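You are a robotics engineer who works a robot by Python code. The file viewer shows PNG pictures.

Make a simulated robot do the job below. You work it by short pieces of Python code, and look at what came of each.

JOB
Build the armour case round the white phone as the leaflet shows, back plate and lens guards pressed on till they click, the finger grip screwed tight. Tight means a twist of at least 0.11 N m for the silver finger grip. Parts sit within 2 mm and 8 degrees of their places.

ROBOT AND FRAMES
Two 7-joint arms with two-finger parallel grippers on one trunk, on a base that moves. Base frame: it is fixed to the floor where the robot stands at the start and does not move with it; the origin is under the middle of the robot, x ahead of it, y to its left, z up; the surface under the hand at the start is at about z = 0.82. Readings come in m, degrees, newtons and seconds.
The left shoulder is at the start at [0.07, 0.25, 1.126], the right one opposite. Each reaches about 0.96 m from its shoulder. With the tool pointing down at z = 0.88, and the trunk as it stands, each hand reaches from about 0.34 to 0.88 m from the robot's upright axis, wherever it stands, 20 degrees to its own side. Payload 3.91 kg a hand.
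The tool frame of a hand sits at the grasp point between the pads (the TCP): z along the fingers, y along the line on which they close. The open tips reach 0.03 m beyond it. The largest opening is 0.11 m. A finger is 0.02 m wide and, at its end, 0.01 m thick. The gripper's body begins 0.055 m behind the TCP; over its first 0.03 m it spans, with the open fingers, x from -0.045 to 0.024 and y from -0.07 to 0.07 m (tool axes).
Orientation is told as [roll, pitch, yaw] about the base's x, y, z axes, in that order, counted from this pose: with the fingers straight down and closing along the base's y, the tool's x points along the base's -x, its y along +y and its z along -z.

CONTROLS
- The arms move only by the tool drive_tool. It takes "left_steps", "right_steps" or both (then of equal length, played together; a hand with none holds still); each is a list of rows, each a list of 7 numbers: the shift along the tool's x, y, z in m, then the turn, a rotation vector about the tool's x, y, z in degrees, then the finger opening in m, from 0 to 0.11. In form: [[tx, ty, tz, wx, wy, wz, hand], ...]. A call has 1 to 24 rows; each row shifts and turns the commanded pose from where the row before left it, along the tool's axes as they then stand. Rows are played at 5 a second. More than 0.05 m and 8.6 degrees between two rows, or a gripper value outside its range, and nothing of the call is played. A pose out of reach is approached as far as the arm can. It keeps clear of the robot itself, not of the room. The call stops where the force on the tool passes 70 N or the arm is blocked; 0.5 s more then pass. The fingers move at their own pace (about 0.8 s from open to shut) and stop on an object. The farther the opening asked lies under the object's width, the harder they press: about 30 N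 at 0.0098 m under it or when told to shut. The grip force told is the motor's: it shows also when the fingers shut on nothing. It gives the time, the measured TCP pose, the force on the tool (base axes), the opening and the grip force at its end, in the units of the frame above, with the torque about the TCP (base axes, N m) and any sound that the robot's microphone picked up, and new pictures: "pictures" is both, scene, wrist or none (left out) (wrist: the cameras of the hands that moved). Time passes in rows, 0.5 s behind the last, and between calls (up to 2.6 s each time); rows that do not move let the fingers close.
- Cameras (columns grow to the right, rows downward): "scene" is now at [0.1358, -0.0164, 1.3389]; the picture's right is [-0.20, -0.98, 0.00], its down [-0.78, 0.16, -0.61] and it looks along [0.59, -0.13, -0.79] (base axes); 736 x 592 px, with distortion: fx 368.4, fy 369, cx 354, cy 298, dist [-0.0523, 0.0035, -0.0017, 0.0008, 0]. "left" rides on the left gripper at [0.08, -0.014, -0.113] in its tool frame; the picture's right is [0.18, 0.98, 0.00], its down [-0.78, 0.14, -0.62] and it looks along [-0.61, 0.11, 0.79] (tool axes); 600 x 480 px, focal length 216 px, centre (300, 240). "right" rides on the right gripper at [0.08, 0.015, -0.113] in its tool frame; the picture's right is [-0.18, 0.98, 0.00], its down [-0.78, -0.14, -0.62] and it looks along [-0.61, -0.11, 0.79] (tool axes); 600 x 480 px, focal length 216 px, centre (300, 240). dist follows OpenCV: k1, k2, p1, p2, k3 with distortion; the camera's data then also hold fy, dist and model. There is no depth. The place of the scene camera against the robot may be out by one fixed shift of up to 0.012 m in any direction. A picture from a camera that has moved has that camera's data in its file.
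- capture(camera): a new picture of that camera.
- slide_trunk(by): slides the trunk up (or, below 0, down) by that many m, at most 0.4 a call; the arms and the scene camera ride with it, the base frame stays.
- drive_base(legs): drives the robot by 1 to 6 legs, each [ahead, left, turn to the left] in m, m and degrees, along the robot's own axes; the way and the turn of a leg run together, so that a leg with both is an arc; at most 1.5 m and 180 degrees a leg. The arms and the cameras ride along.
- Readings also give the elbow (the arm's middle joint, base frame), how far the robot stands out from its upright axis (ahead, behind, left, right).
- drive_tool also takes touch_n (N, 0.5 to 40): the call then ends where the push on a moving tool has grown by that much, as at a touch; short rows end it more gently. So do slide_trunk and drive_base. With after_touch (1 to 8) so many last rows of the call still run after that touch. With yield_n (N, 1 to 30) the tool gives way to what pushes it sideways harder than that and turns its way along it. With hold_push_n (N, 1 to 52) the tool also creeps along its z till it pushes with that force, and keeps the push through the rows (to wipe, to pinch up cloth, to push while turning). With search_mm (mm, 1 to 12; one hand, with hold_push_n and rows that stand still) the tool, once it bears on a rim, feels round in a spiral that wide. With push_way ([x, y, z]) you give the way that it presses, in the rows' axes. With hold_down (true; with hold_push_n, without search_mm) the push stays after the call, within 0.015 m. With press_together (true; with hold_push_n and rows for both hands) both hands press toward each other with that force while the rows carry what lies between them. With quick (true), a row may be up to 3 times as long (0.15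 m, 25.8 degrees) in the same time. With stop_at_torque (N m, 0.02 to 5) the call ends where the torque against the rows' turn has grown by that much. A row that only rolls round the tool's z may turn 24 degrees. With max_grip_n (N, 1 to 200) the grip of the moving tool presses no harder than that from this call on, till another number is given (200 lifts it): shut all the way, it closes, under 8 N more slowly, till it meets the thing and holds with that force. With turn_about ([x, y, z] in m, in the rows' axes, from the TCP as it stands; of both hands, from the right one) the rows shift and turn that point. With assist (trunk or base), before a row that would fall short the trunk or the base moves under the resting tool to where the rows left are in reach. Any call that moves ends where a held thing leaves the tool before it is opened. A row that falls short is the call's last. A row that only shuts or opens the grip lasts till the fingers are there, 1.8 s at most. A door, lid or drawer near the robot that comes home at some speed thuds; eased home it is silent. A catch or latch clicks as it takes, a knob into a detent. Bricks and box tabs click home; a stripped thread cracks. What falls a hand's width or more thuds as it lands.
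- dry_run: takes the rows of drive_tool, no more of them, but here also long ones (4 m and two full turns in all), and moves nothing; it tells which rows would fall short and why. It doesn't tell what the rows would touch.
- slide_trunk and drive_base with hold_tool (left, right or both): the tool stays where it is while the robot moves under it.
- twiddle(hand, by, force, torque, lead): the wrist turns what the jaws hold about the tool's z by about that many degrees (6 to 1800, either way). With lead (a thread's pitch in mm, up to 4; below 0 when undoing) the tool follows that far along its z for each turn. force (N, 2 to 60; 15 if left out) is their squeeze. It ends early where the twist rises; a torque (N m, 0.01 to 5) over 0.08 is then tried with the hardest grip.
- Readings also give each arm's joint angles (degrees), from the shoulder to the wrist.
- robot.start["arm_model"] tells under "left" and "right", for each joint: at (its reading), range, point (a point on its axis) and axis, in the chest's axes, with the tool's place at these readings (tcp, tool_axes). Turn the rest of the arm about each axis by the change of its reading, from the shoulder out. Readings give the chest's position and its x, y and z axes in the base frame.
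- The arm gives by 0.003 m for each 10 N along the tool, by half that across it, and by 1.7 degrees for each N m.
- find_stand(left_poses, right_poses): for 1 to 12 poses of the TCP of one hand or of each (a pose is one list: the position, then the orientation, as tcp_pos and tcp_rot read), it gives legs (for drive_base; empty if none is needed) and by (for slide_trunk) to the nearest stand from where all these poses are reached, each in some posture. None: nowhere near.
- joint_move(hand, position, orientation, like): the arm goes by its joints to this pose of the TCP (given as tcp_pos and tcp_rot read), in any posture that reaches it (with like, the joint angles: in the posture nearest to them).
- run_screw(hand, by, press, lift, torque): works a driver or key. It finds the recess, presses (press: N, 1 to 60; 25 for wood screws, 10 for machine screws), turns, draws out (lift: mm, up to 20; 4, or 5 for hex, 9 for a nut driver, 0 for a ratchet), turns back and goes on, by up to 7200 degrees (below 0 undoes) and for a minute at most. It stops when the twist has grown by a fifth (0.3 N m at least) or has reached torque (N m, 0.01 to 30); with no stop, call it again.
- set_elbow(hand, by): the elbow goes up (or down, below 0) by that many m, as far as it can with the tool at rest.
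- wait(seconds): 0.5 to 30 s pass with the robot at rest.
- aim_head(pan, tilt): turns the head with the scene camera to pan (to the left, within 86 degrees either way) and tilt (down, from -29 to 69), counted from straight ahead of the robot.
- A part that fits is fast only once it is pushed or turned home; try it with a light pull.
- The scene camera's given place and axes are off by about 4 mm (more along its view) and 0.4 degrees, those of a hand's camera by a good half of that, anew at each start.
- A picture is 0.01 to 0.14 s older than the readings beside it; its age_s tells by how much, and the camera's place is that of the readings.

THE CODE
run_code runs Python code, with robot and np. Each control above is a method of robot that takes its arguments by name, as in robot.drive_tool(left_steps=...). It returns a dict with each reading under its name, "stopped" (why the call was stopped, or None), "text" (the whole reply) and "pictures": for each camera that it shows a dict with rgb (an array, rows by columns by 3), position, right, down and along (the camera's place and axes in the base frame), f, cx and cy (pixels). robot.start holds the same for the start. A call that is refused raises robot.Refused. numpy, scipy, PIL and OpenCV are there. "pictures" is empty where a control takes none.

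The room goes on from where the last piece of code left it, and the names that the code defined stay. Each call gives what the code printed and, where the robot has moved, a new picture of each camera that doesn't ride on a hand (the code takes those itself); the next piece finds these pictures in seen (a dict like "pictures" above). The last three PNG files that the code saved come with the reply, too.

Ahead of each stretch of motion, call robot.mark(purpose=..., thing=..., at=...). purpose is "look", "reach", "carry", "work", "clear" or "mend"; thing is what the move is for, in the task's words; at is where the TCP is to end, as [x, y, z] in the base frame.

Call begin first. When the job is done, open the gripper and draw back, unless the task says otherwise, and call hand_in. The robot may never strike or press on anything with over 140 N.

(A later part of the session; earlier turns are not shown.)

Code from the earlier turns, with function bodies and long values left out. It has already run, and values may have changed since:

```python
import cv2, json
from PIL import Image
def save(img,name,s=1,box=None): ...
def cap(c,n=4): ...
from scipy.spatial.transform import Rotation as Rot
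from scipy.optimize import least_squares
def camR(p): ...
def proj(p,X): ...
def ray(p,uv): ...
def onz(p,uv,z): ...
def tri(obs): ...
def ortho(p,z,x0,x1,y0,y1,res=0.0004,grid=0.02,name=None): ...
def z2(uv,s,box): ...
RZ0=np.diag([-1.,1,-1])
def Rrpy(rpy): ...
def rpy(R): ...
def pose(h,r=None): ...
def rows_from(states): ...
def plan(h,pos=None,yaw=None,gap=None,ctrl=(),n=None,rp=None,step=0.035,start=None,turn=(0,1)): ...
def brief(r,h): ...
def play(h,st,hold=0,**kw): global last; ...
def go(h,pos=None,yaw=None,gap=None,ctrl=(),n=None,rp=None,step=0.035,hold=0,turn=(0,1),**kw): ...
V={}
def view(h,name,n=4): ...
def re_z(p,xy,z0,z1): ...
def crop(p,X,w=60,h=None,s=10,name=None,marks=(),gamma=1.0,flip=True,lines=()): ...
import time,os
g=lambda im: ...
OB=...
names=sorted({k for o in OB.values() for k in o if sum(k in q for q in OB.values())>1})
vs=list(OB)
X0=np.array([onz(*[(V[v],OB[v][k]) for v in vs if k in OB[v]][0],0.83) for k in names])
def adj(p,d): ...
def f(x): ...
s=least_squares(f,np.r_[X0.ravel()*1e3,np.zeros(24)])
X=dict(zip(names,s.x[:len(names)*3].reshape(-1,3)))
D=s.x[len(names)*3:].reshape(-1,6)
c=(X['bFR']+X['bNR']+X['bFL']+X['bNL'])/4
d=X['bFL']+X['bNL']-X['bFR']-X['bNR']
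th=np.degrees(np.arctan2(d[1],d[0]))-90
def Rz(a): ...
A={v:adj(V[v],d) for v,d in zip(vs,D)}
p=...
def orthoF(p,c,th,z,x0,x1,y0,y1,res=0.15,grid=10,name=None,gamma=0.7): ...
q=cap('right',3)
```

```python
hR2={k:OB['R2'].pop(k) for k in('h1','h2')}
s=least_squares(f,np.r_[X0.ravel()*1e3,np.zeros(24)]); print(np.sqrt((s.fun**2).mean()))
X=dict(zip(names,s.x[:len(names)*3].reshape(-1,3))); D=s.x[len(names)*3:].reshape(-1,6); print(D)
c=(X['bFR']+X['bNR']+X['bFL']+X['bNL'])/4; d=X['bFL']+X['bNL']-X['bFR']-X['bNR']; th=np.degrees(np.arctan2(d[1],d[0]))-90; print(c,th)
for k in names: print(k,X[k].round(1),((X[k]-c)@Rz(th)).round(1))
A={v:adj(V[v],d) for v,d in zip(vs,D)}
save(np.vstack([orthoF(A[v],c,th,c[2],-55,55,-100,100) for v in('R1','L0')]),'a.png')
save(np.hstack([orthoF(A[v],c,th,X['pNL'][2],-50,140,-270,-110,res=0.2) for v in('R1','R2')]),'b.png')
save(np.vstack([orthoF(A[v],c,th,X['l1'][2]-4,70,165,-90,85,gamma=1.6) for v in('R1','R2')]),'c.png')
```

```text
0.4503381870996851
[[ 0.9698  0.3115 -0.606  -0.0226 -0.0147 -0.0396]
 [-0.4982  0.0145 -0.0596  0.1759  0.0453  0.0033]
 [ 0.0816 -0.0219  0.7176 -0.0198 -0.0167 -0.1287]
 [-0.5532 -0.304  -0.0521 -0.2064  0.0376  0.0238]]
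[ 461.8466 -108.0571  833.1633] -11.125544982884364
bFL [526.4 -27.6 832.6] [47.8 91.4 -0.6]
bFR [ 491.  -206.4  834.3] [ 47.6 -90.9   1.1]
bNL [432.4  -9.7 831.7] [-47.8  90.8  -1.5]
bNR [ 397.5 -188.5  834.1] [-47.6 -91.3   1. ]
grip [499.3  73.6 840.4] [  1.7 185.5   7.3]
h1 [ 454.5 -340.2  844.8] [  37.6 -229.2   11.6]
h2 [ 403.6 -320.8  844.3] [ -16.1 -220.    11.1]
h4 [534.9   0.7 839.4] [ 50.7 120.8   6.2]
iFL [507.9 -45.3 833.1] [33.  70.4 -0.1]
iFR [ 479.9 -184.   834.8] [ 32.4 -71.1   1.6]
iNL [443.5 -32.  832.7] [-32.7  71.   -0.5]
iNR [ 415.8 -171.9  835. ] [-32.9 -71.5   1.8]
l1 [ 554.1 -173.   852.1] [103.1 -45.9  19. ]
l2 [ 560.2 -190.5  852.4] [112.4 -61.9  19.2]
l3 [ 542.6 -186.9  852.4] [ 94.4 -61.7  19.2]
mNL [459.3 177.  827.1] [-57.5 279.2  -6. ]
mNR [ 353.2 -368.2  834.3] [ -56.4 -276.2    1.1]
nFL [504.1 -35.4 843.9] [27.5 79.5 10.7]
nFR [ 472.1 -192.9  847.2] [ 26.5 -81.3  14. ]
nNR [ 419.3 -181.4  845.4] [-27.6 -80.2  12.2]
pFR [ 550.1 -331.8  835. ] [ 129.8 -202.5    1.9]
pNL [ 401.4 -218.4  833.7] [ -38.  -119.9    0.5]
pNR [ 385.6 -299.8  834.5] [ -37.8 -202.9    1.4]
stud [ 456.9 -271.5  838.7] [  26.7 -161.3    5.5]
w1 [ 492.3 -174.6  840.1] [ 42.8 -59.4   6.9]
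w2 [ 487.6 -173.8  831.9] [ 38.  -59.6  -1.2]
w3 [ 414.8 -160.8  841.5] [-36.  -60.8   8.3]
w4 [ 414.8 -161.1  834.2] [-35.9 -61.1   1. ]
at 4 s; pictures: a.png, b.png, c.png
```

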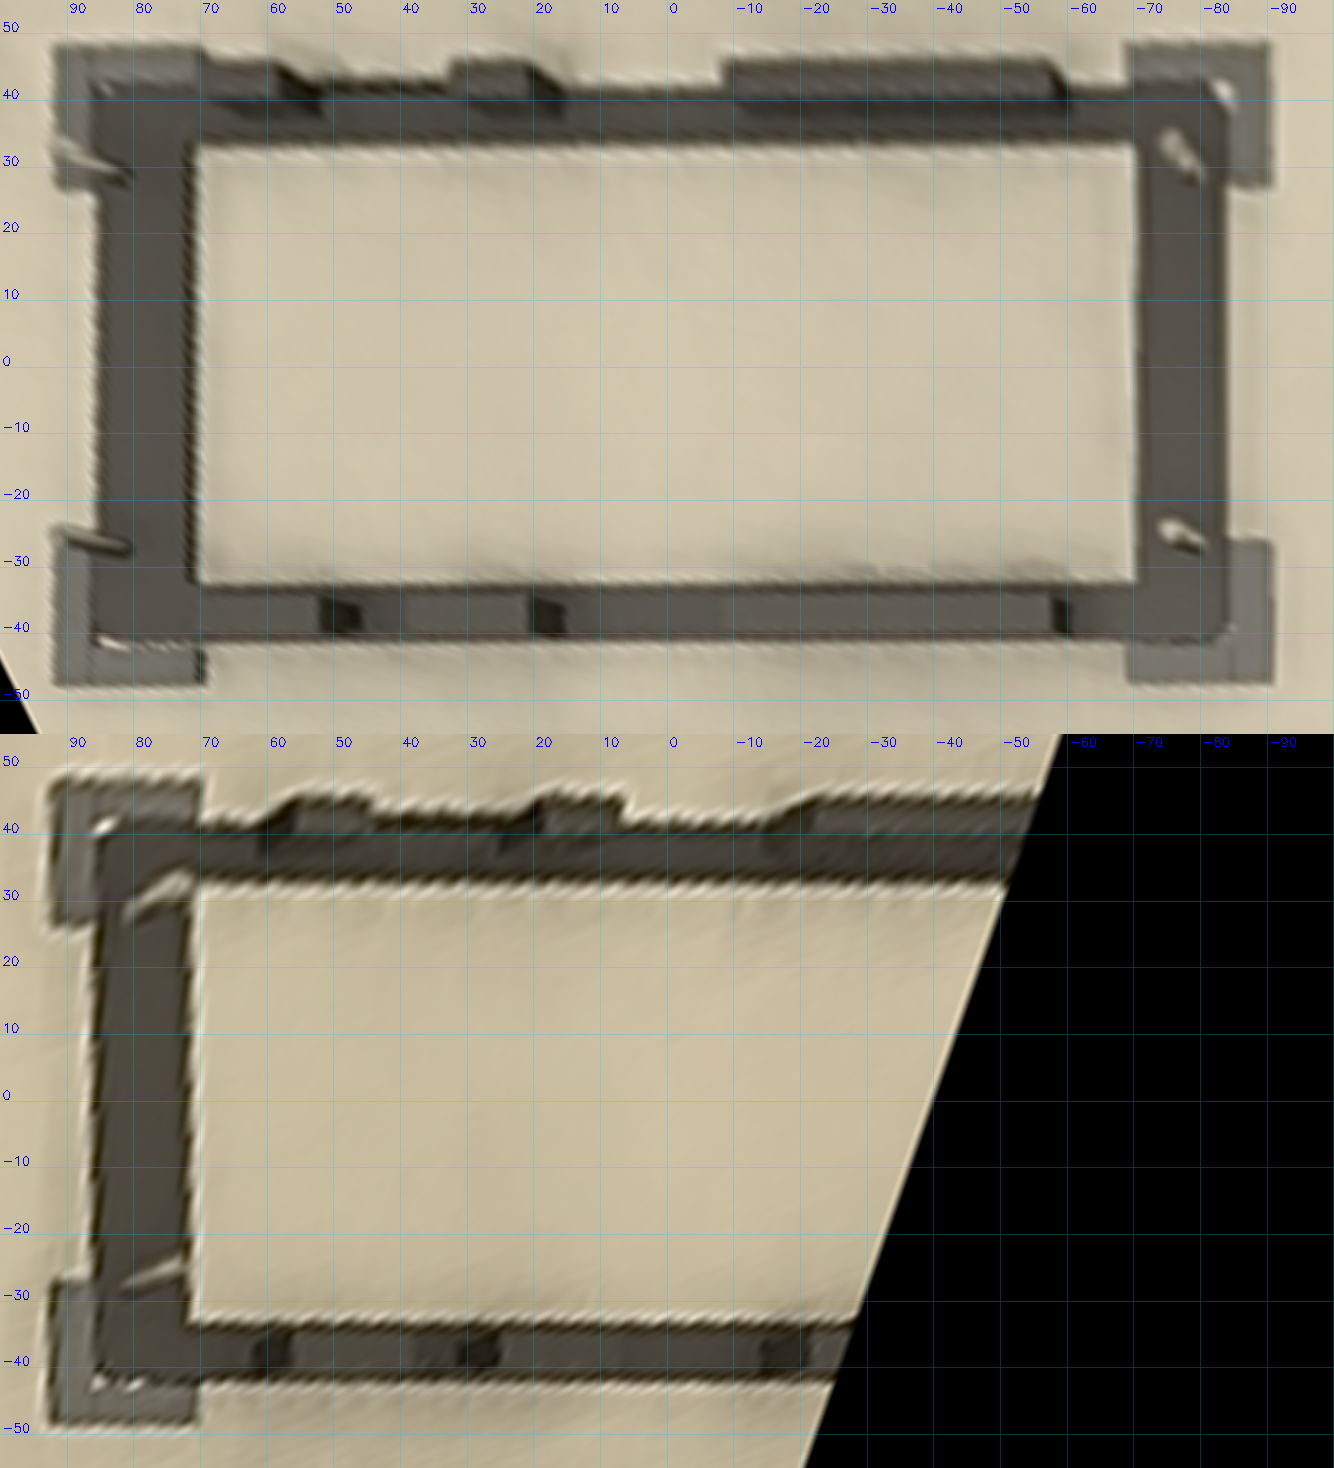

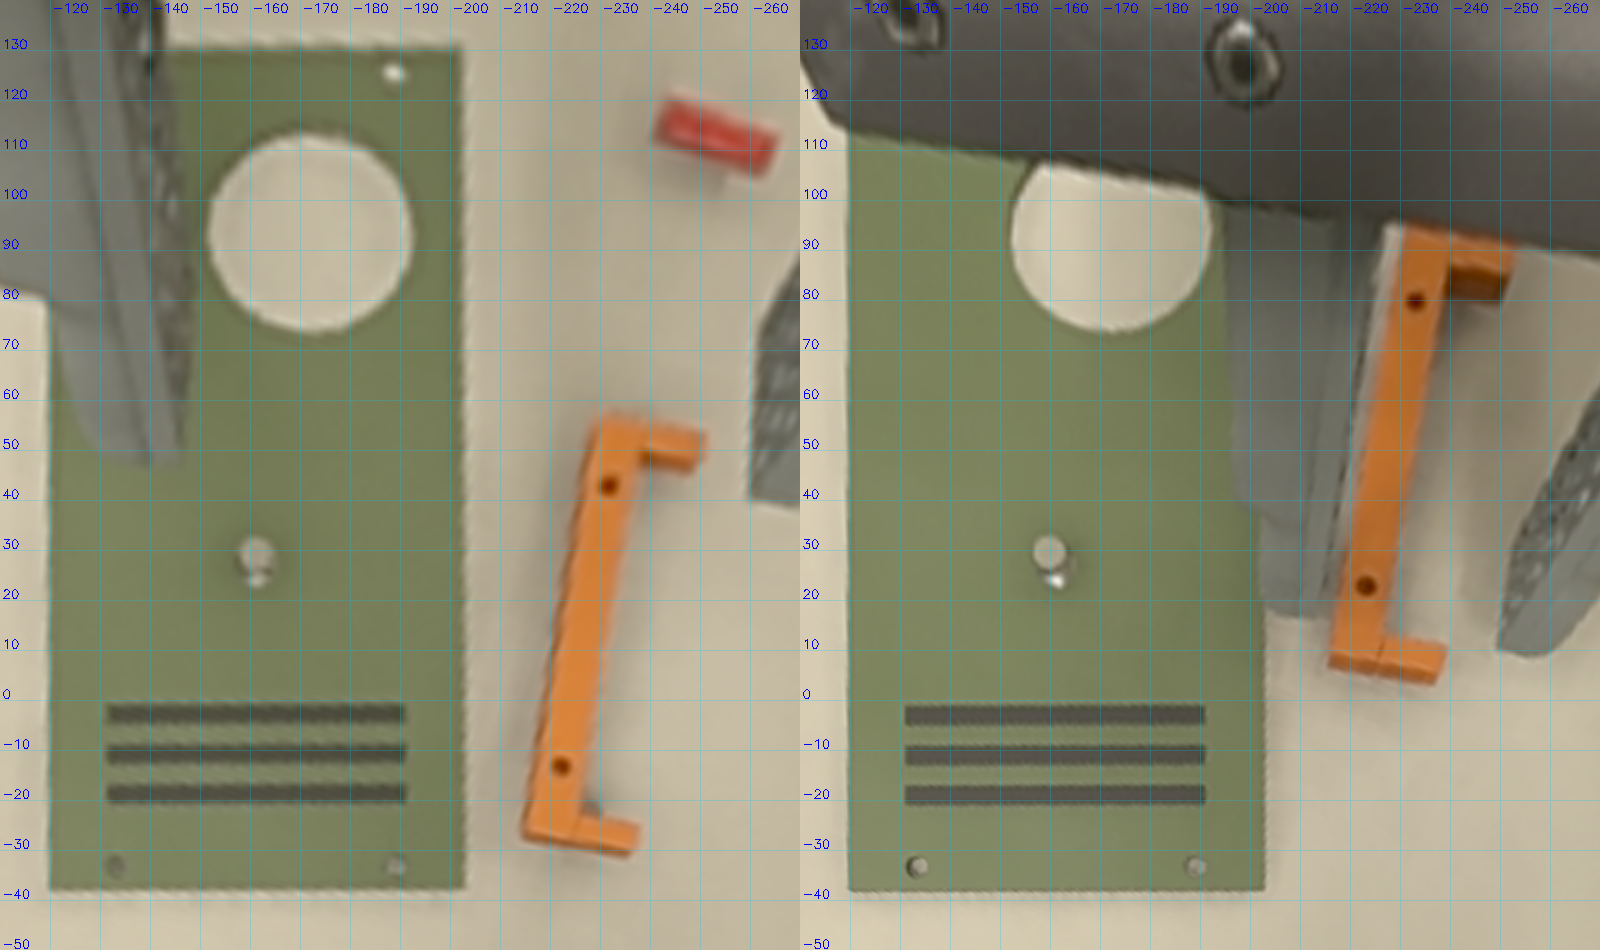

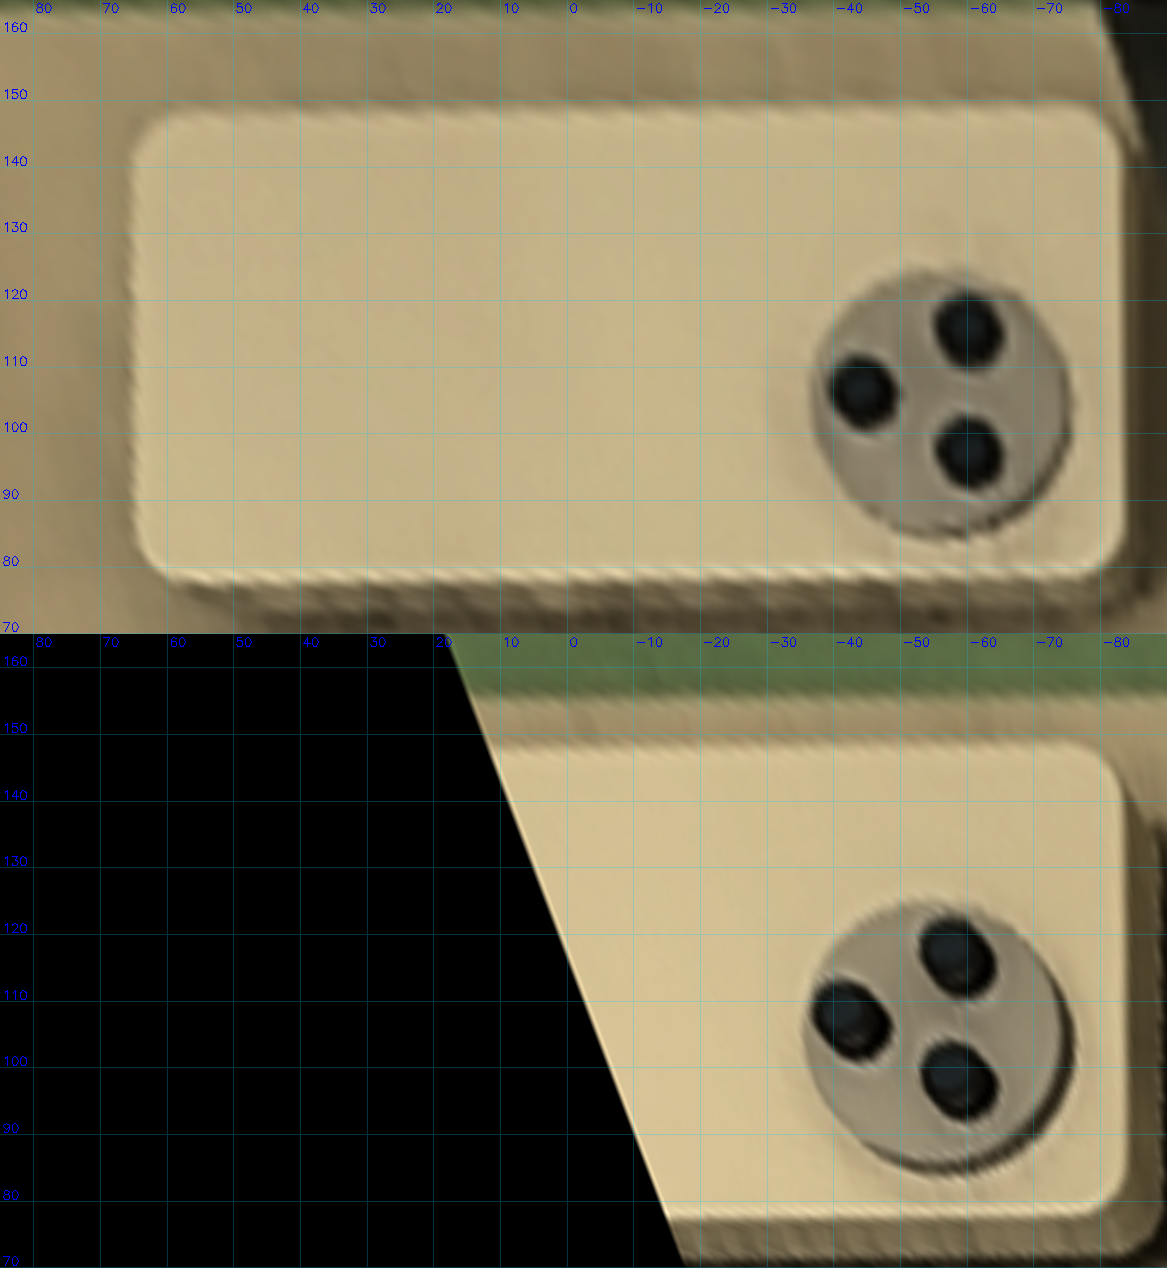

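```python
src=r'''
import scipy.sparse as sp, scipy.ndimage as ndi
def bx(x0,x1,y0,y1):
    x0,x1=min(x0,x1),max(x0,x1); y0,y1=min(y0,y1),max(y0,y1)
    return np.array([[x0,y0],[x1,y0],[x1,y1],[x0,y1]],float)
_C={}
def ci(x,y,r,n=20):
    if n not in _C:
        a=np.arange(n)*2*np.pi/n; _C[n]=np.c_[np.cos(a),np.sin(a)]/np.cos(np.pi/n)**0.8
    return _C[n]*r+[x,y]
_a=np.concatenate([np.linspace(0,np.pi/2,5)+k*np.pi/2 for k in range(4)]); _s=np.repeat([[1,1],[-1,1],[-1,-1],[1,-1]],5,0)
def rr(a,b,r): return _s*[a-r,b-r]+r*np.c_[np.cos(_a),np.sin(_a)]
SH={}
def shape(f): SH[f.__name__[2:]]=f; return f
def eul(a):
    a=np.radians(a); cx,cy,cz=np.cos(a); sx,sy,sz=np.sin(a)
    return np.array([[cz*cy,cz*sy*sx-sz*cx,cz*sy*cx+sz*sx],[sz*cy,sz*sy*sx+cz*cx,sz*sy*cx-cz*sx],[-sy,cy*sx,cy*cx]])
K6=['x','y','z','a','b','c']
def add(k,v,s):
    Q[k]=float(v); PR[k]=(float(v),float(s))
def add6(k,v,s):
    for j,a,b in zip(K6,v,s): add(k+'.'+j,a,b)
def g6(k,q=None):
    q=q or Q
    return np.array([q[k+'.'+j] for j in K6])
def toolT(v,q=None):
    a=g6(v,q); return eul(a[3:]),a[:3]
def objT(o,v=None,q=None):
    q=q or Q
    a=g6(o,q); R,t=eul(a[3:]),a[:3]; par=OBJ[o][1]
    if par=='world': return R,t+[0,0,q['zm']]
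    Rp,tp=toolT(v,q) if par=='tool' else objT(par,v,q)
    return Rp@R,Rp@t+tp
def camT(v,q=None):
    q=q or Q
    h=V[v]['hand']; R,t=toolT(v,q); e=g6('he'+h,q)
    return R@eul(e[3:])@HE0[h],R@e[:3]+t,(q['f'+h],q['cx'+h],q['cy'+h])
def cam(v):
    R,t,(f,cx,cy)=camT(v); p=dict(V[v]); p.update(position=t*1e-3,right=R[:,0],down=R[:,1],along=R[:,2],f=f,cx=cx,cy=cy); return p
def verts(sh,q):
    out=[]
    for P,z0,z1,m in SH[sh](q):
        n=len(P); W=np.empty((2*n,3)); W[:n,:2]=P; W[n:,:2]=P; W[:n,2]=z0; W[n:,2]=z1; out.append(W)
    return np.vstack(out)
def cast(prs,C,D):
    best=np.full(len(D),1e9); idx=np.full(len(D),-1); side=np.zeros(len(D),bool)
    for i,(R,t,P,z0,z1,m) in enumerate(prs):
        o=(C-t)@R; cen=np.r_[P.mean(0),(z0+z1)/2]; rad=np.sqrt(((P-cen[:2])**2).sum(1).max()+(z1-z0)**2/4)+.1
        w=R@cen+t-C; al=D@w; k=np.nonzero(w@w-al*al<rad*rad)[0]
        if not len(k): continue
        E=np.roll(P,-1,0)-P; N=np.c_[E[:,1],-E[:,0],0*E[:,0]]; b=(N[:,:2]*P).sum(1)
        N=np.vstack([N,[0,0,1],[0,0,-1]]); b=np.r_[b,z1,-z0]
        den=D[k]@R@N.T+1e-15; T=(b-N@o)/den
        Ti=np.where(den<0,T,-1e9); ti=Ti.max(1); to=np.where(den>0,T,1e9).min(1)
        ok=(ti<to)&(ti>0)&(ti<best[k]); kk=k[ok]; best[kk]=ti[ok]; idx[kk]=i; side[kk]=(Ti.argmax(1)<len(P))[ok]
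    return idx,side,best
MERGE={'frame','brk','orange','green','lens','rail','dark','hole','red','yellow','pin'}
def gripper(v):
    R,t=toolT(v); g=V[v]['gap']*500; out=[(R,t,bx(-26,46,-78,78),53,100,'occ')]
    for s in(-1,1):
        out+=[(R,t,bx(-10.5,10.5,s*g,s*(g+11)),-30.5,-8,'occ'),(R,t,bx(-11.5,11.5,s*g,s*(g+15)),-11,56,'occ')]
    return out
def measure(v,rng=2.0,sp_=2.5,mg=2.0):
    Rc,C,(f,cx,cy)=camT(v); img=V[v]['rgb'].astype(np.float32)
    pj=lambda X:(lambda q:q[:,:2]/q[:,2:]*f+[cx,cy])((X-C)@Rc)
    prs=[]; S=[]
    for oi,o in enumerate(SC[v]):
        R,t=objT(o,v); base=0; co=(C-t)@R; W=verts(OBJ[o][0],Q)@R.T+t; dep=((W-C)@Rc)[:,2]
        for P,z0,z1,m in SH[OBJ[o][0]](Q):
            n=len(P); E=np.roll(P,-1,0)-P; vis=((co[:2]-P)*np.c_[E[:,1],-E[:,0]]).sum(1)>0; ed=[]
            flat=z1-z0<0.3
            if m[0]!='_' and m!='occ':
              for i in range(n):
                j=(i+1)%n
                if vis[i] and not flat: ed.append((i,j,0))
                ed.append((n+i,n+j,int(vis[i] and not flat)))
                if vis[i]!=vis[i-1] and not flat: ed.append((i,n+i,0))
            for a,b,cr in ed:
                a+=base;b+=base
                if max(dep[a],dep[b])<30: continue
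                t0,t1=0.,1.
                if dep[a]<30: t0=(30-dep[a])/(dep[b]-dep[a])
                if dep[b]<30: t1=(30-dep[a])/(dep[b]-dep[a])
                e=pj(np.array([W[a]+t0*(W[b]-W[a]),W[a]+t1*(W[b]-W[a])])); L=np.linalg.norm(e[1]-e[0])
                if L<0.3 or (L<2.5 and n==4): continue
                k=max(1,int(L/sp_)); u=(np.arange(k)+.5)/k
                d0,d1=dep[a]+t0*(dep[b]-dep[a]),dep[a]+t1*(dep[b]-dep[a]); tt=t0+(t1-t0)*u*d0/(u*d0+(1-u)*d1)
                uv=e[0]+u[:,None]*(e[1]-e[0]); tg=(e[1]-e[0])/L
                S.append(np.c_[uv,np.tile([tg[0],tg[1],oi,a,b,len(prs),cr,min(1,L/k/sp_)],(k,1)),tt,np.linalg.norm(W[a]+tt[:,None]*(W[b]-W[a])-C,axis=1)])
            prs.append((R,t,P,z0,z1,m.lstrip('_'))); base+=2*n
    prs+=gripper(v); S=np.vstack(S); S=S[(S[:,0]>5)&(S[:,0]<594)&(S[:,1]>5)&(S[:,1]<474)]
    uv=S[:,:2]; T=S[:,2:4]; N=np.c_[-T[:,1],T[:,0]]
    mats=sorted({p[5] for p in prs}); mid=np.array([mats.index(p[5]) for p in prs]+[-1]); mrg=np.array([p[5] in MERGE for p in prs]+[True]); occ=mats.index('occ')
    def hit(x):
        D=np.c_[(x-[cx,cy])/f,np.ones(len(x))]@Rc.T; D/=np.linalg.norm(D,axis=1)[:,None]
        i,s,d=cast(prs,C,D); return i,mid[i]*2+(s&(~mrg[i]|(S[:,8]>0))),d
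    i1,c1,d1=hit(uv-0.03*N); i2,c2,d2=hit(uv+0.03*N)
    ok=(c1!=c2)&(((i1==S[:,7])&(abs(d1-S[:,11])<1))|((i2==S[:,7])&(abs(d2-S[:,11])<1)))&(c1//2!=occ)&(c2//2!=occ)
    for sg,cc in((-1,c1),(1,c2)):
        for a,b in((mg,0),(mg/2,0),(mg/2,0.9),(mg/2,-0.9)): ok&=hit(uv+sg*a*N+b*T*S[:,9:10])[1]==cc
        for a,b in((mg+1,0),(1,2.5),(1,-2.5)): ok&=hit(uv+sg*a*N+b*T)[1]//2!=occ
    S=S[ok]; uv=uv[ok]; T=T[ok]; N=N[ok]
    s=np.arange(-rng-2,rng+2.01,0.25); pf=0
    for b in(-0.7,0,0.7):
        xy=(uv[:,None]+s[None,:,None]*N[:,None]+b*(T*S[:,9:10])[:,None]).astype(np.float32)
        pf=pf+np.stack([ndi.map_coordinates(SPL(v)[k],[xy[...,1],xy[...,0]],order=3,prefilter=False,mode='nearest') for k in range(3)],-1)/3
    G=np.gradient(pf,0.25,axis=1); mag=np.linalg.norm(G,axis=2)
    pk=(mag>=np.roll(mag,1,1))&(mag>=np.roll(mag,-1,1))&(abs(s)<=rng)
    sc=mag*pk*np.exp(-0.5*(s/(0.8*rng))**2); j=sc.argmax(1); ar=np.arange(len(j)); m0=mag[ar,j]
    dirn=G[ar,j]/(m0[:,None]+1e-9); g=(G*dirn[:,None]).sum(2)
    w=np.clip(g-0.35*m0[:,None],0,None)*(abs(s[None]-s[j][:,None])<=1.5); off=(w*s).sum(1)/(w.sum(1)+1e-9)
    ok=(m0>9)&(sc.max(1)>0)
    M[v]=dict(o=S[ok,4].astype(int),a=S[ok,5].astype(int),b=S[ok,6].astype(int),t=S[ok,10],uv=(uv+off[:,None]*N)[ok],n=N[ok],sg=(np.sign(dirn@[.3,.6,.1])*np.clip(m0/100,0,1))[ok],w=(np.sqrt(S[:,9])*np.clip(m0/45,0.3,1))[ok],mat=np.array([prs[int(i)][5] for i in S[ok,7]]))
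_SP={}
def SPL(v):
    if v not in _SP or _SP[v][0] is not V[v]['rgb']: _SP[v]=(V[v]['rgb'],[ndi.spline_filter(V[v]['rgb'][...,k].astype(np.float32),3,output=np.float32) for k in range(3)])
    return _SP[v][1]
class Tr(dict):
    def __getitem__(s,k): s.used.add(k); return dict.__getitem__(s,k)
def wrap(a): return (a+180)%360-180
def eres(v,oi,q,vc=None):
    m=M[v]; k=m['o']==oi; o=SC[v][oi]; Rc,C,(f,cx,cy)=camT(v,q); R,t=objT(o,v,q)
    W=verts(OBJ[o][0],q) if vc is None else vc; W=(W@R.T+t-C)@Rc
    X=W[m['a'][k]]; X=X+m['t'][k,None]*(W[m['b'][k]]-X)
    return ((X[:,:2]/X[:,2:]*f+[cx,cy]-m['uv'][k])*m['n'][k]).sum(1)+q['eb'+V[v]['hand']]*m['sg'][k]
SIG=dict(tcp=[.6,.6,.6,.15,.15,.15],cmd=[1.2,1.2,1.2,.25,.25,.25],cam=[.8,.8,.8,.15,.15,.15],e=0.45)
def pres(v,q):
    p=V[v]; a=g6(v,q); h=p['hand']; r=[]
    d=a-np.r_[p['tcp']*1e3,p['rot']]; d[3:]=wrap(d[3:]); r.append(d/SIG['tcp'])
    Rc,C,_=camT(v,q); R,t=toolT(v,q); dR=R.T@camR(p).T@Rc.T@R
    r.append((np.r_[(p['position']*1e3-C)@R,np.degrees([dR[2,1],dR[0,2],dR[1,0]])]-g6('co'+h,q))/SIG['cam'])
    if not p.get('contact'):
        d=a-np.r_[p['cmd'][:3]*1e3,p['cmd'][3:6]]-g6('cm'+h+p.get('ep',''),q); d[3:]=wrap(d[3:]); r.append(d/SIG['cmd'])
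    return np.concatenate(r)
EXTRA=[]
def solve(vs,free=None,it=3,verb=True,rob=0.35):
    global COV
    keys=[k for k in Q if PR[k][1]>0 and (free is None or k in free or k.split('.')[0] in free)]; ix={k:i for i,k in enumerate(keys)}
    for _ in range(it):
        H=np.diag([1/PR[k][1]**2 for k in keys]); g=np.array([(Q[k]-PR[k][0])/PR[k][1]**2 for k in keys]); st={}; VC={}
        def vc(sh,k=None,q=None):
            if sh not in VC:
                t=Tr(Q); t.used=set(); VC[sh]={None:verts(sh,t),'_':t.used}
            d=VC[sh]
            if k not in d['_']: return d[None]
            if k not in d: d[k]=verts(sh,q)
            return d[k]
        def acc(fn,wf=None,more=()):
            t=Tr(Q); t.used=set(more); r=fn(t,None); ks=[k for k in t.used if k in ix]; w=np.ones(len(r)) if wf is None else wf(r)
            if ks:
                J=np.empty((len(r),len(ks))); q=dict(Q)
                for j,k in enumerate(ks):
                    q[k]+=1e-3; J[:,j]=(fn(q,k)-r)*1e3; q[k]=Q[k]
                J*=w[:,None]; I=[ix[k] for k in ks]; H[np.ix_(I,I)]+=J.T@J; g[I]+=J.T@(r*w)
            return r
        for v in vs:
            acc(lambda q,k:pres(v,q)); st[v]={}
            for oi,o in enumerate(SC[v]):
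                kk=M[v]['o']==oi
                if not kk.any(): continue
                sh=OBJ[o][0]; vc(sh)
                r=acc(lambda q,k:eres(v,oi,q,vc(sh,k,q)),lambda r:WT.get(sh,1)*M[v]['w'][kk]/SIG['e']/np.sqrt(1+(r/rob)**2),VC[sh]['_'])
                st[v][o]='%d/%.2f'%(len(r),np.median(abs(r)))
        for e in EXTRA: acc(lambda q,k:np.atleast_1d(e(q)))
        d=np.linalg.solve(H,-g)
        for k,x in zip(keys,d): Q[k]+=x
    COV=dict(zip(keys,np.sqrt(np.diag(np.linalg.inv(H)))))
    if verb:
        for v in (vs if verb is True else vs[-verb:]): print(v,' '.join(k+':'+x for k,x in st[v].items()))
def fit(vs,free=None,rngs=(3,2,1.2),verb=True,mv=None):
    for i,r in enumerate(rngs):
        for v in (mv or vs): measure(v,r)
        solve(vs,free,3,verb if i==len(rngs)-1 else False,rob=max(0.3,r*r/9))
def addview(v,objs,contact=False):
    p=V[v]; p['contact']=contact; add6(v,np.r_[p['tcp']*1e3,p['rot']],[50]*6); SC[v]=list(objs)
def addobj(o,sh,par,v,s): OBJ[o]=(sh,par); add6(o,v,s)
def show(pre):
    print(' '.join('%s=%.2f(%.2f)'%(k,Q[k],COV.get(k,0)) for k in Q if any(k.startswith(x) for x in pre)))
def overlay(v,X=None,w=600,h=480,s=2,name='o.png',gamma=0.75,wire=()):
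    p=cam(v); L=[]; m=M[v]
    for oi,o in enumerate(SC[v]):
        R,t=objT(o,v); W=(verts(OBJ[o][0],Q)@R.T+t)*1e-3; k=m['o']==oi
        if o in wire:
            b=0
            for P,z0,z1,_ in SH[OBJ[o][0]](Q):
                n=len(P); L+=[W[b+np.r_[0:n,0]],W[b+n+np.r_[0:n,0]]]; b+=2*n
        elif k.any():
            uv=proj(p,W[m['a'][k]]+m['t'][k,None]*(W[m['b'][k]]-W[m['a'][k]])); T=m['n'][k][:,::-1]*[1,-1]*0.35
            L+=[np.array([a-b,a+b]) for a,b in zip(uv,T)]
    return crop(p,[300,240] if X is None else (np.array(X)*1e-3 if len(X)==3 else X),w,h,s,name,gamma=gamma,lines=L)
'''
open('ba.py','w').write(src); exec(src)
Q={};PR={};OBJ={};SC={};M={};WT={'mat':0.5,'phone':0.7};COV={}
HE0={}
for h,sg in(('left',-1),('right',1)):
    rt=np.array([-sg*0.1775,0.9841,0]); al=np.array([-0.606,-sg*0.1093,0.788]); dn=np.cross(al,rt)
    u,_,vt=np.linalg.svd(np.c_[rt,dn,al]); HE0[h]=RZ0@u@vt
    add6('he'+h,[-80.2,sg*14.5,112.7,0,0,0],[2,2,2,.3,.3,.3]); add6('co'+h,[0]*6,[2.5,2.5,2.5,.4,.4,.4]); add6('cm'+h,[0]*6,[1,1,1,.2,.2,.2])
    add('f'+h,215.6,0.3); add('cx'+h,299.7,0.5); add('cy'+h,239.7,0.5); add('eb'+h,0,0.2)
add('zm',831,5)
def adds(pre,s=2,**kw):
    for k,v in kw.items(): add(pre+'.'+k,*(v if isinstance(v,tuple) else (v,s)))
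adds('m',w=(110,6),l=(278,5),t=(8,4))
@shape
def s_mat(q): return [(bx(-q['m.w'],q['m.w'],-q['m.l'],q['m.l']),-q['m.t'],0,'mat')]
adds('F',W=41.5,L=84.7,w=32.7,l=71,t=2,wi=36.6,h=9.5,px=28,py=80.2,pr=(1.5,.5),ph=13.5,f1=60.5,f2=52,f3=25,f4=15,f5=-14,f6=-60.5,n1=61.5,n2=44.5,n3=31.5,n4=15,n5=-14,n6=-60.5)
@shape
def s_frame(q):
    W,L,w,l,t=[q['F.'+k] for k in'WLwlt']; o=[]
    for s in(-1,1):
        o+=[(bx(s*w,s*W,-L+5,L-5),0,t,'frame'),(bx(-W+5,W-5,s*l,s*L),0,t,'frame')]
        for u in(-1,1): o+=[(ci(s*(W-5),u*(L-5),4.95,12),0,t-.01,'_frame'),(ci(s*q['F.px'],u*q['F.py'],q['F.pr'],12),t,q['F.ph'],'pin')]
        k='F.f' if s>0 else 'F.n'
        for i in(1,3,5): o.append((bx(s*q['F.wi'],s*W,q[k+str(i)],q[k+str(i+1)]),t,q['F.h'],'frame'))
    o+=[(bx(W-2,W+.5,q['F.f2'],q['F.f3']),t,t+3,'occ'),(bx(-W+2,-W-.5,q['F.n2'],q['F.n3']),t,t+3,'occ')]
    return o
adds('K',W=47.7,L=91.1,t=2,a=22,b=6)
@shape
def s_brk(q):
    W,L,t,a,b=[q['K.'+k] for k in'WLtab']; o=[]
    for s in(-1,1):
        for u in(-1,1): o+=[(bx(s*W,s*(W-a),u*L,u*(L-b)),0,t,'brk'),(bx(s*W,s*(W-b),u*(L-b),u*(L-a)),0,t,'brk')]
    return o
adds('B',W=41.5,o=4.7,i=4.7,leg=18,lw=5,h=8,r=(1.9,.5))
@shape
def s_bump(q):
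    W,h=q['B.W'],q['B.h']; o=[(bx(-W,W,-q['B.i'],q['B.o']),0,h,'orange')]
    for s in(-1,1): o+=[(bx(s*W,s*(W-q['B.lw']),-q['B.i'],-q['B.leg']),0,h,'orange'),(ci(s*q['F.px'],0,q['B.r'],12),h,h+.02,'hole')]
    return o
adds('P',W=41.5,L=84.3,t=2.2,hr=20.3,sx=0,sy=-20,sr=3,sh=8,s1=-49,sd=8,sw=2,sl=30,st=(0.2,.01),r=(1.9,.5))
adds('H',W=35.7,L=74.5,r=9,t=8,cx=10.8,cy=47,cr=19.3,ct=1.5,ld=10.5,lr=4.8,lt=4)
@shape
def s_plate(q):
    t=q['P.t']; o=[(bx(-q['P.W'],q['P.W'],-q['P.L'],q['P.L']),0,t,'green'),(ci(q['H.cx'],q['H.cy'],q['P.hr'],36),t,t+.02,'_win'),(ci(q['P.sx'],q['P.sy'],q['P.sr'],16),t,q['P.sh'],'stud')]
    for i in range(3): y=q['P.s1']-i*q['P.sd']; o.append((bx(-q['P.sl'],q['P.sl'],y-q['P.sw'],y+q['P.sw']),t,t+q['P.st'],'dark'))
    for s in(-1,1):
        for u in(-1,1): o.append((ci(s*q['F.px'],u*q['F.py'],q['P.r'],12),t,t+.02,'_hole'))
    return o
def lenses(q): return [(q['H.cx']+q['H.ld']*np.cos(a),q['H.cy']+q['H.ld']*np.sin(a)) for a in np.radians([-90,30,150])]
@shape
def s_phone(q):
    t=q['H.t']; o=[(rr(q['H.W'],q['H.L'],q['H.r']),0,t,'phone'),(ci(q['H.cx'],q['H.cy'],q['H.cr'],36),t,t+q['H.ct'],'isl')]
    for x,y in lenses(q): o.append((ci(x,y,q['H.lr']),t+q['H.ct'],t+q['H.lt'],'lens'))
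    return o
fw=lambda x,y:list((Rz(th)@[x,y,0]+c)[:2])
FL=[5,5,0,0,0,3]
addobj('mat','mat','world',fw(53,1)+[0,0,0,th],FL); addobj('frame','frame','world',fw(0,0)+[0,0,0,th],FL); addobj('brk','brk','world',fw(0,0)+[0,0,0,th],FL)
addobj('plate0','plate','world',fw(46,-161.3)+[0,0,0,th-90],FL); addobj('phone0','phone','world',fw(114,-9)+[8,0,0,th+180],[5,5,4,0,0,3])
def bump_from(p,a,b,z=0.839):
    a,b=onz(p,a,z)*1e3,onz(p,b,z)*1e3; return list((a+b)[:2]/2)+[0,0,0,np.degrees(np.arctan2(*(a-b)[[1,0]]))]
addobj('bA0','bump','world',bump_from(A['R1'],OB['R1']['h1'],OB['R1']['h2']),FL)
addobj('bA1','bump','world',bump_from(A['R2'],hR2['h1'],hR2['h2']),FL)
addobj('bB0','bump','world',bump_from(A['L0'],OB['L0']['h4'],OB['L0']['h3']),FL)
base=['mat','frame','brk','plate0','phone0','bB0']
for v in vs:
    addview(v,base+['bA1' if v=='R2' else 'bA0']); h=V[v]['hand']
    R=camR(A[v]).T@HE0[h].T; t=A[v]['position']*1e3-R@g6('he'+h)[:3]
    for k,x in zip(K6,np.r_[t,Rot.from_matrix(R).as_euler('xyz',degrees=True)]): Q[v+'.'+k]=x
print([((onz(A[v],uv,0.831)*1e3-c)@Rz(th)).round(1) for v,uv in(('R0',(300,231.3)),('L0',(130,203.5)))])
t0=time.time(); fit(vs,rngs=(3,3,2,1.2)); print(time.time()-t0)
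show(['zm','m.','F.','K.','B.','P.','H.']); show(['mat','frame','brk','plate0','phone0','bA','bB']); show(['he','f','cx','cy','eb','R','L'])
overlay('R1',name='a.png',X=[400,160],w=400,h=300,s=4);overlay('R2',name='b.png',X=[400,150],w=400,h=300,s=4);
```

```text
[array([181.5, -49.9,  -2.2]), array([176.9,  99.1,  -2.2])]
R2 mat:38/0.04 frame:294/0.08 brk:91/0.07 plate0:298/0.05 phone0:188/0.10 bA1:68/0.09
R1 mat:41/0.04 frame:420/0.07 brk:86/0.07 plate0:199/0.07 phone0:219/0.07 bB0:67/0.08 bA0:95/0.10
R0 mat:76/0.05 frame:137/0.08 brk:42/0.10 plate0:136/0.10 phone0:108/0.09 bB0:12/0.10 bA0:46/0.09
L0 mat:7/0.42 frame:214/0.07 brk:37/0.11 phone0:172/0.09 bB0:98/0.07
4.742431640625
zm=832.16(1.40) m.w=106.92(3.97) m.l=278.29(0.62) m.t=8.00(4.00) F.W=41.86(0.11) F.L=84.71(0.18) F.w=32.93(0.09) F.l=70.89(0.16) F.t=2.11(0.09) F.wi=36.22(0.13) F.h=10.18(0.14) F.px=27.94(0.09) F.py=80.39(0.21) F.pr=1.12(0.06) F.ph=13.20(0.26) F.f1=61.52(0.51) F.f2=50.44(0.58) F.f3=25.29(0.62) F.f4=14.07(0.39) F.f5=-13.91(0.45) F.f6=-61.52(0.23) F.n1=61.79(0.46) F.n2=44.45(0.29) F.n3=31.52(0.48) F.n4=14.13(0.27) F.n5=-13.69(0.69) F.n6=-61.61(0.20) K.W=48.31(0.13) K.L=91.23(0.20) K.t=1.83(0.14) K.a=21.85(0.12) K.b=5.80(0.11) B.W=41.74(0.15) B.o=4.98(0.18) B.i=4.65(0.17) B.leg=17.38(0.21) B.lw=5.27(0.15) B.h=7.55(0.16) B.r=1.99(0.11) P.W=41.92(0.13) P.L=84.88(0.26) P.t=1.93(0.33) P.hr=20.30(2.00) P.sx=0.17(0.23) P.sy=-20.49(0.33) P.sr=2.95(0.14) P.sh=8.05(0.68) P.s1=-49.77(0.20) P.sd=7.99(0.04) P.sw=2.10(0.11) P.sl=30.11(0.13) P.st=0.20(0.01) P.r=1.90(0.50) H.W=35.50(0.13) H.L=74.61(0.21) H.r=8.47(0.62) H.t=6.86(0.14) H.cx=10.43(0.23) H.cy=47.71(0.22) H.cr=19.32(0.14) H.ct=2.69(0.22) H.ld=10.44(0.16) H.lr=4.79(0.11) H.lt=4.93(0.23)
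mat.x=512.05(3.84) mat.y=-116.36(1.28) mat.z=0.00(0.00) mat.a=0.00(0.00) mat.b=0.00(0.00) mat.c=-11.10(0.21) frame.x=462.74(1.07) frame.y=-106.80(0.98) frame.z=0.00(0.00) frame.a=0.00(0.00) frame.b=0.00(0.00) frame.c=-11.07(0.14) brk.x=462.69(1.07) brk.y=-106.73(0.98) brk.z=0.00(0.00) brk.a=0.00(0.00) brk.b=0.00(0.00) brk.c=-11.09(0.14) plate0.x=476.79(1.13) plate0.y=-274.55(1.03) plate0.z=0.00(0.00) plate0.a=0.00(0.00) plate0.b=0.00(0.00) plate0.c=-101.09(0.14) phone0.x=572.77(1.19) phone0.y=-137.83(1.07) phone0.z=8.42(0.23) phone0.a=0.00(0.00) phone0.b=0.00(0.00) phone0.c=169.20(0.17) bA0.x=430.66(1.13) bA0.y=-331.13(1.08) bA0.z=0.00(0.00) bA0.a=0.00(0.00) bA0.b=0.00(0.00) bA0.c=-20.80(0.24) bA1.x=464.63(1.16) bA1.y=-339.61(1.10) bA1.z=0.00(0.00) bA1.a=0.00(0.00) bA1.b=0.00(0.00) bA1.c=-21.04(0.30) bB0.x=545.66(1.23) bB0.y=27.40(1.08) bB0.z=0.00(0.00) bB0.a=0.00(0.00) bB0.b=0.00(0.00) bB0.c=-111.08(0.26)
heleft.x=-81.15(1.30) heleft.y=-15.93(1.29) heleft.z=112.73(1.34) heleft.a=-0.10(0.17) heleft.b=0.05(0.18) heleft.c=0.08(0.17) fleft=215.57(0.29) cxleft=299.85(0.45) cyleft=239.82(0.45) ebleft=-0.11(0.03) heright.x=-80.28(1.08) heright.y=15.36(1.06) heright.z=112.47(1.28) heright.a=0.05(0.10) heright.b=0.06(0.11) heright.c=-0.17(0.15) fright=215.55(0.26) cxright=299.65(0.32) cyright=239.59(0.39) ebright=-0.17(0.03) frame.x=462.74(1.07) frame.y=-106.80(0.98) frame.z=0.00(0.00) frame.a=0.00(0.00) frame.b=0.00(0.00) frame.c=-11.07(0.14) R2.x=431.06(0.40) R2.y=-335.27(0.40) R2.z=884.76(0.42) R2.a=0.18(0.09) R2.b=-0.04(0.09) R2.c=-20.67(0.08) R1.x=420.97(0.36) R1.y=-290.60(0.37) R1.z=985.17(0.36) R1.a=0.18(0.09) R1.b=-0.14(0.09) R1.c=-14.80(0.08) R0.x=396.35(0.45) R0.y=-149.83(0.45) R0.z=1163.96(0.45) R0.a=0.00(0.09) R0.b=0.02(0.10) R0.c=-0.02(0.08) L0.x=481.73(0.55) L0.y=258.09(0.55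) L0.z=1088.10(0.55) L0.a=-0.01(0.13) L0.b=0.20(0.13) L0.c=0.02(0.13)
at 4 s; pictures: a.png, b.png
```

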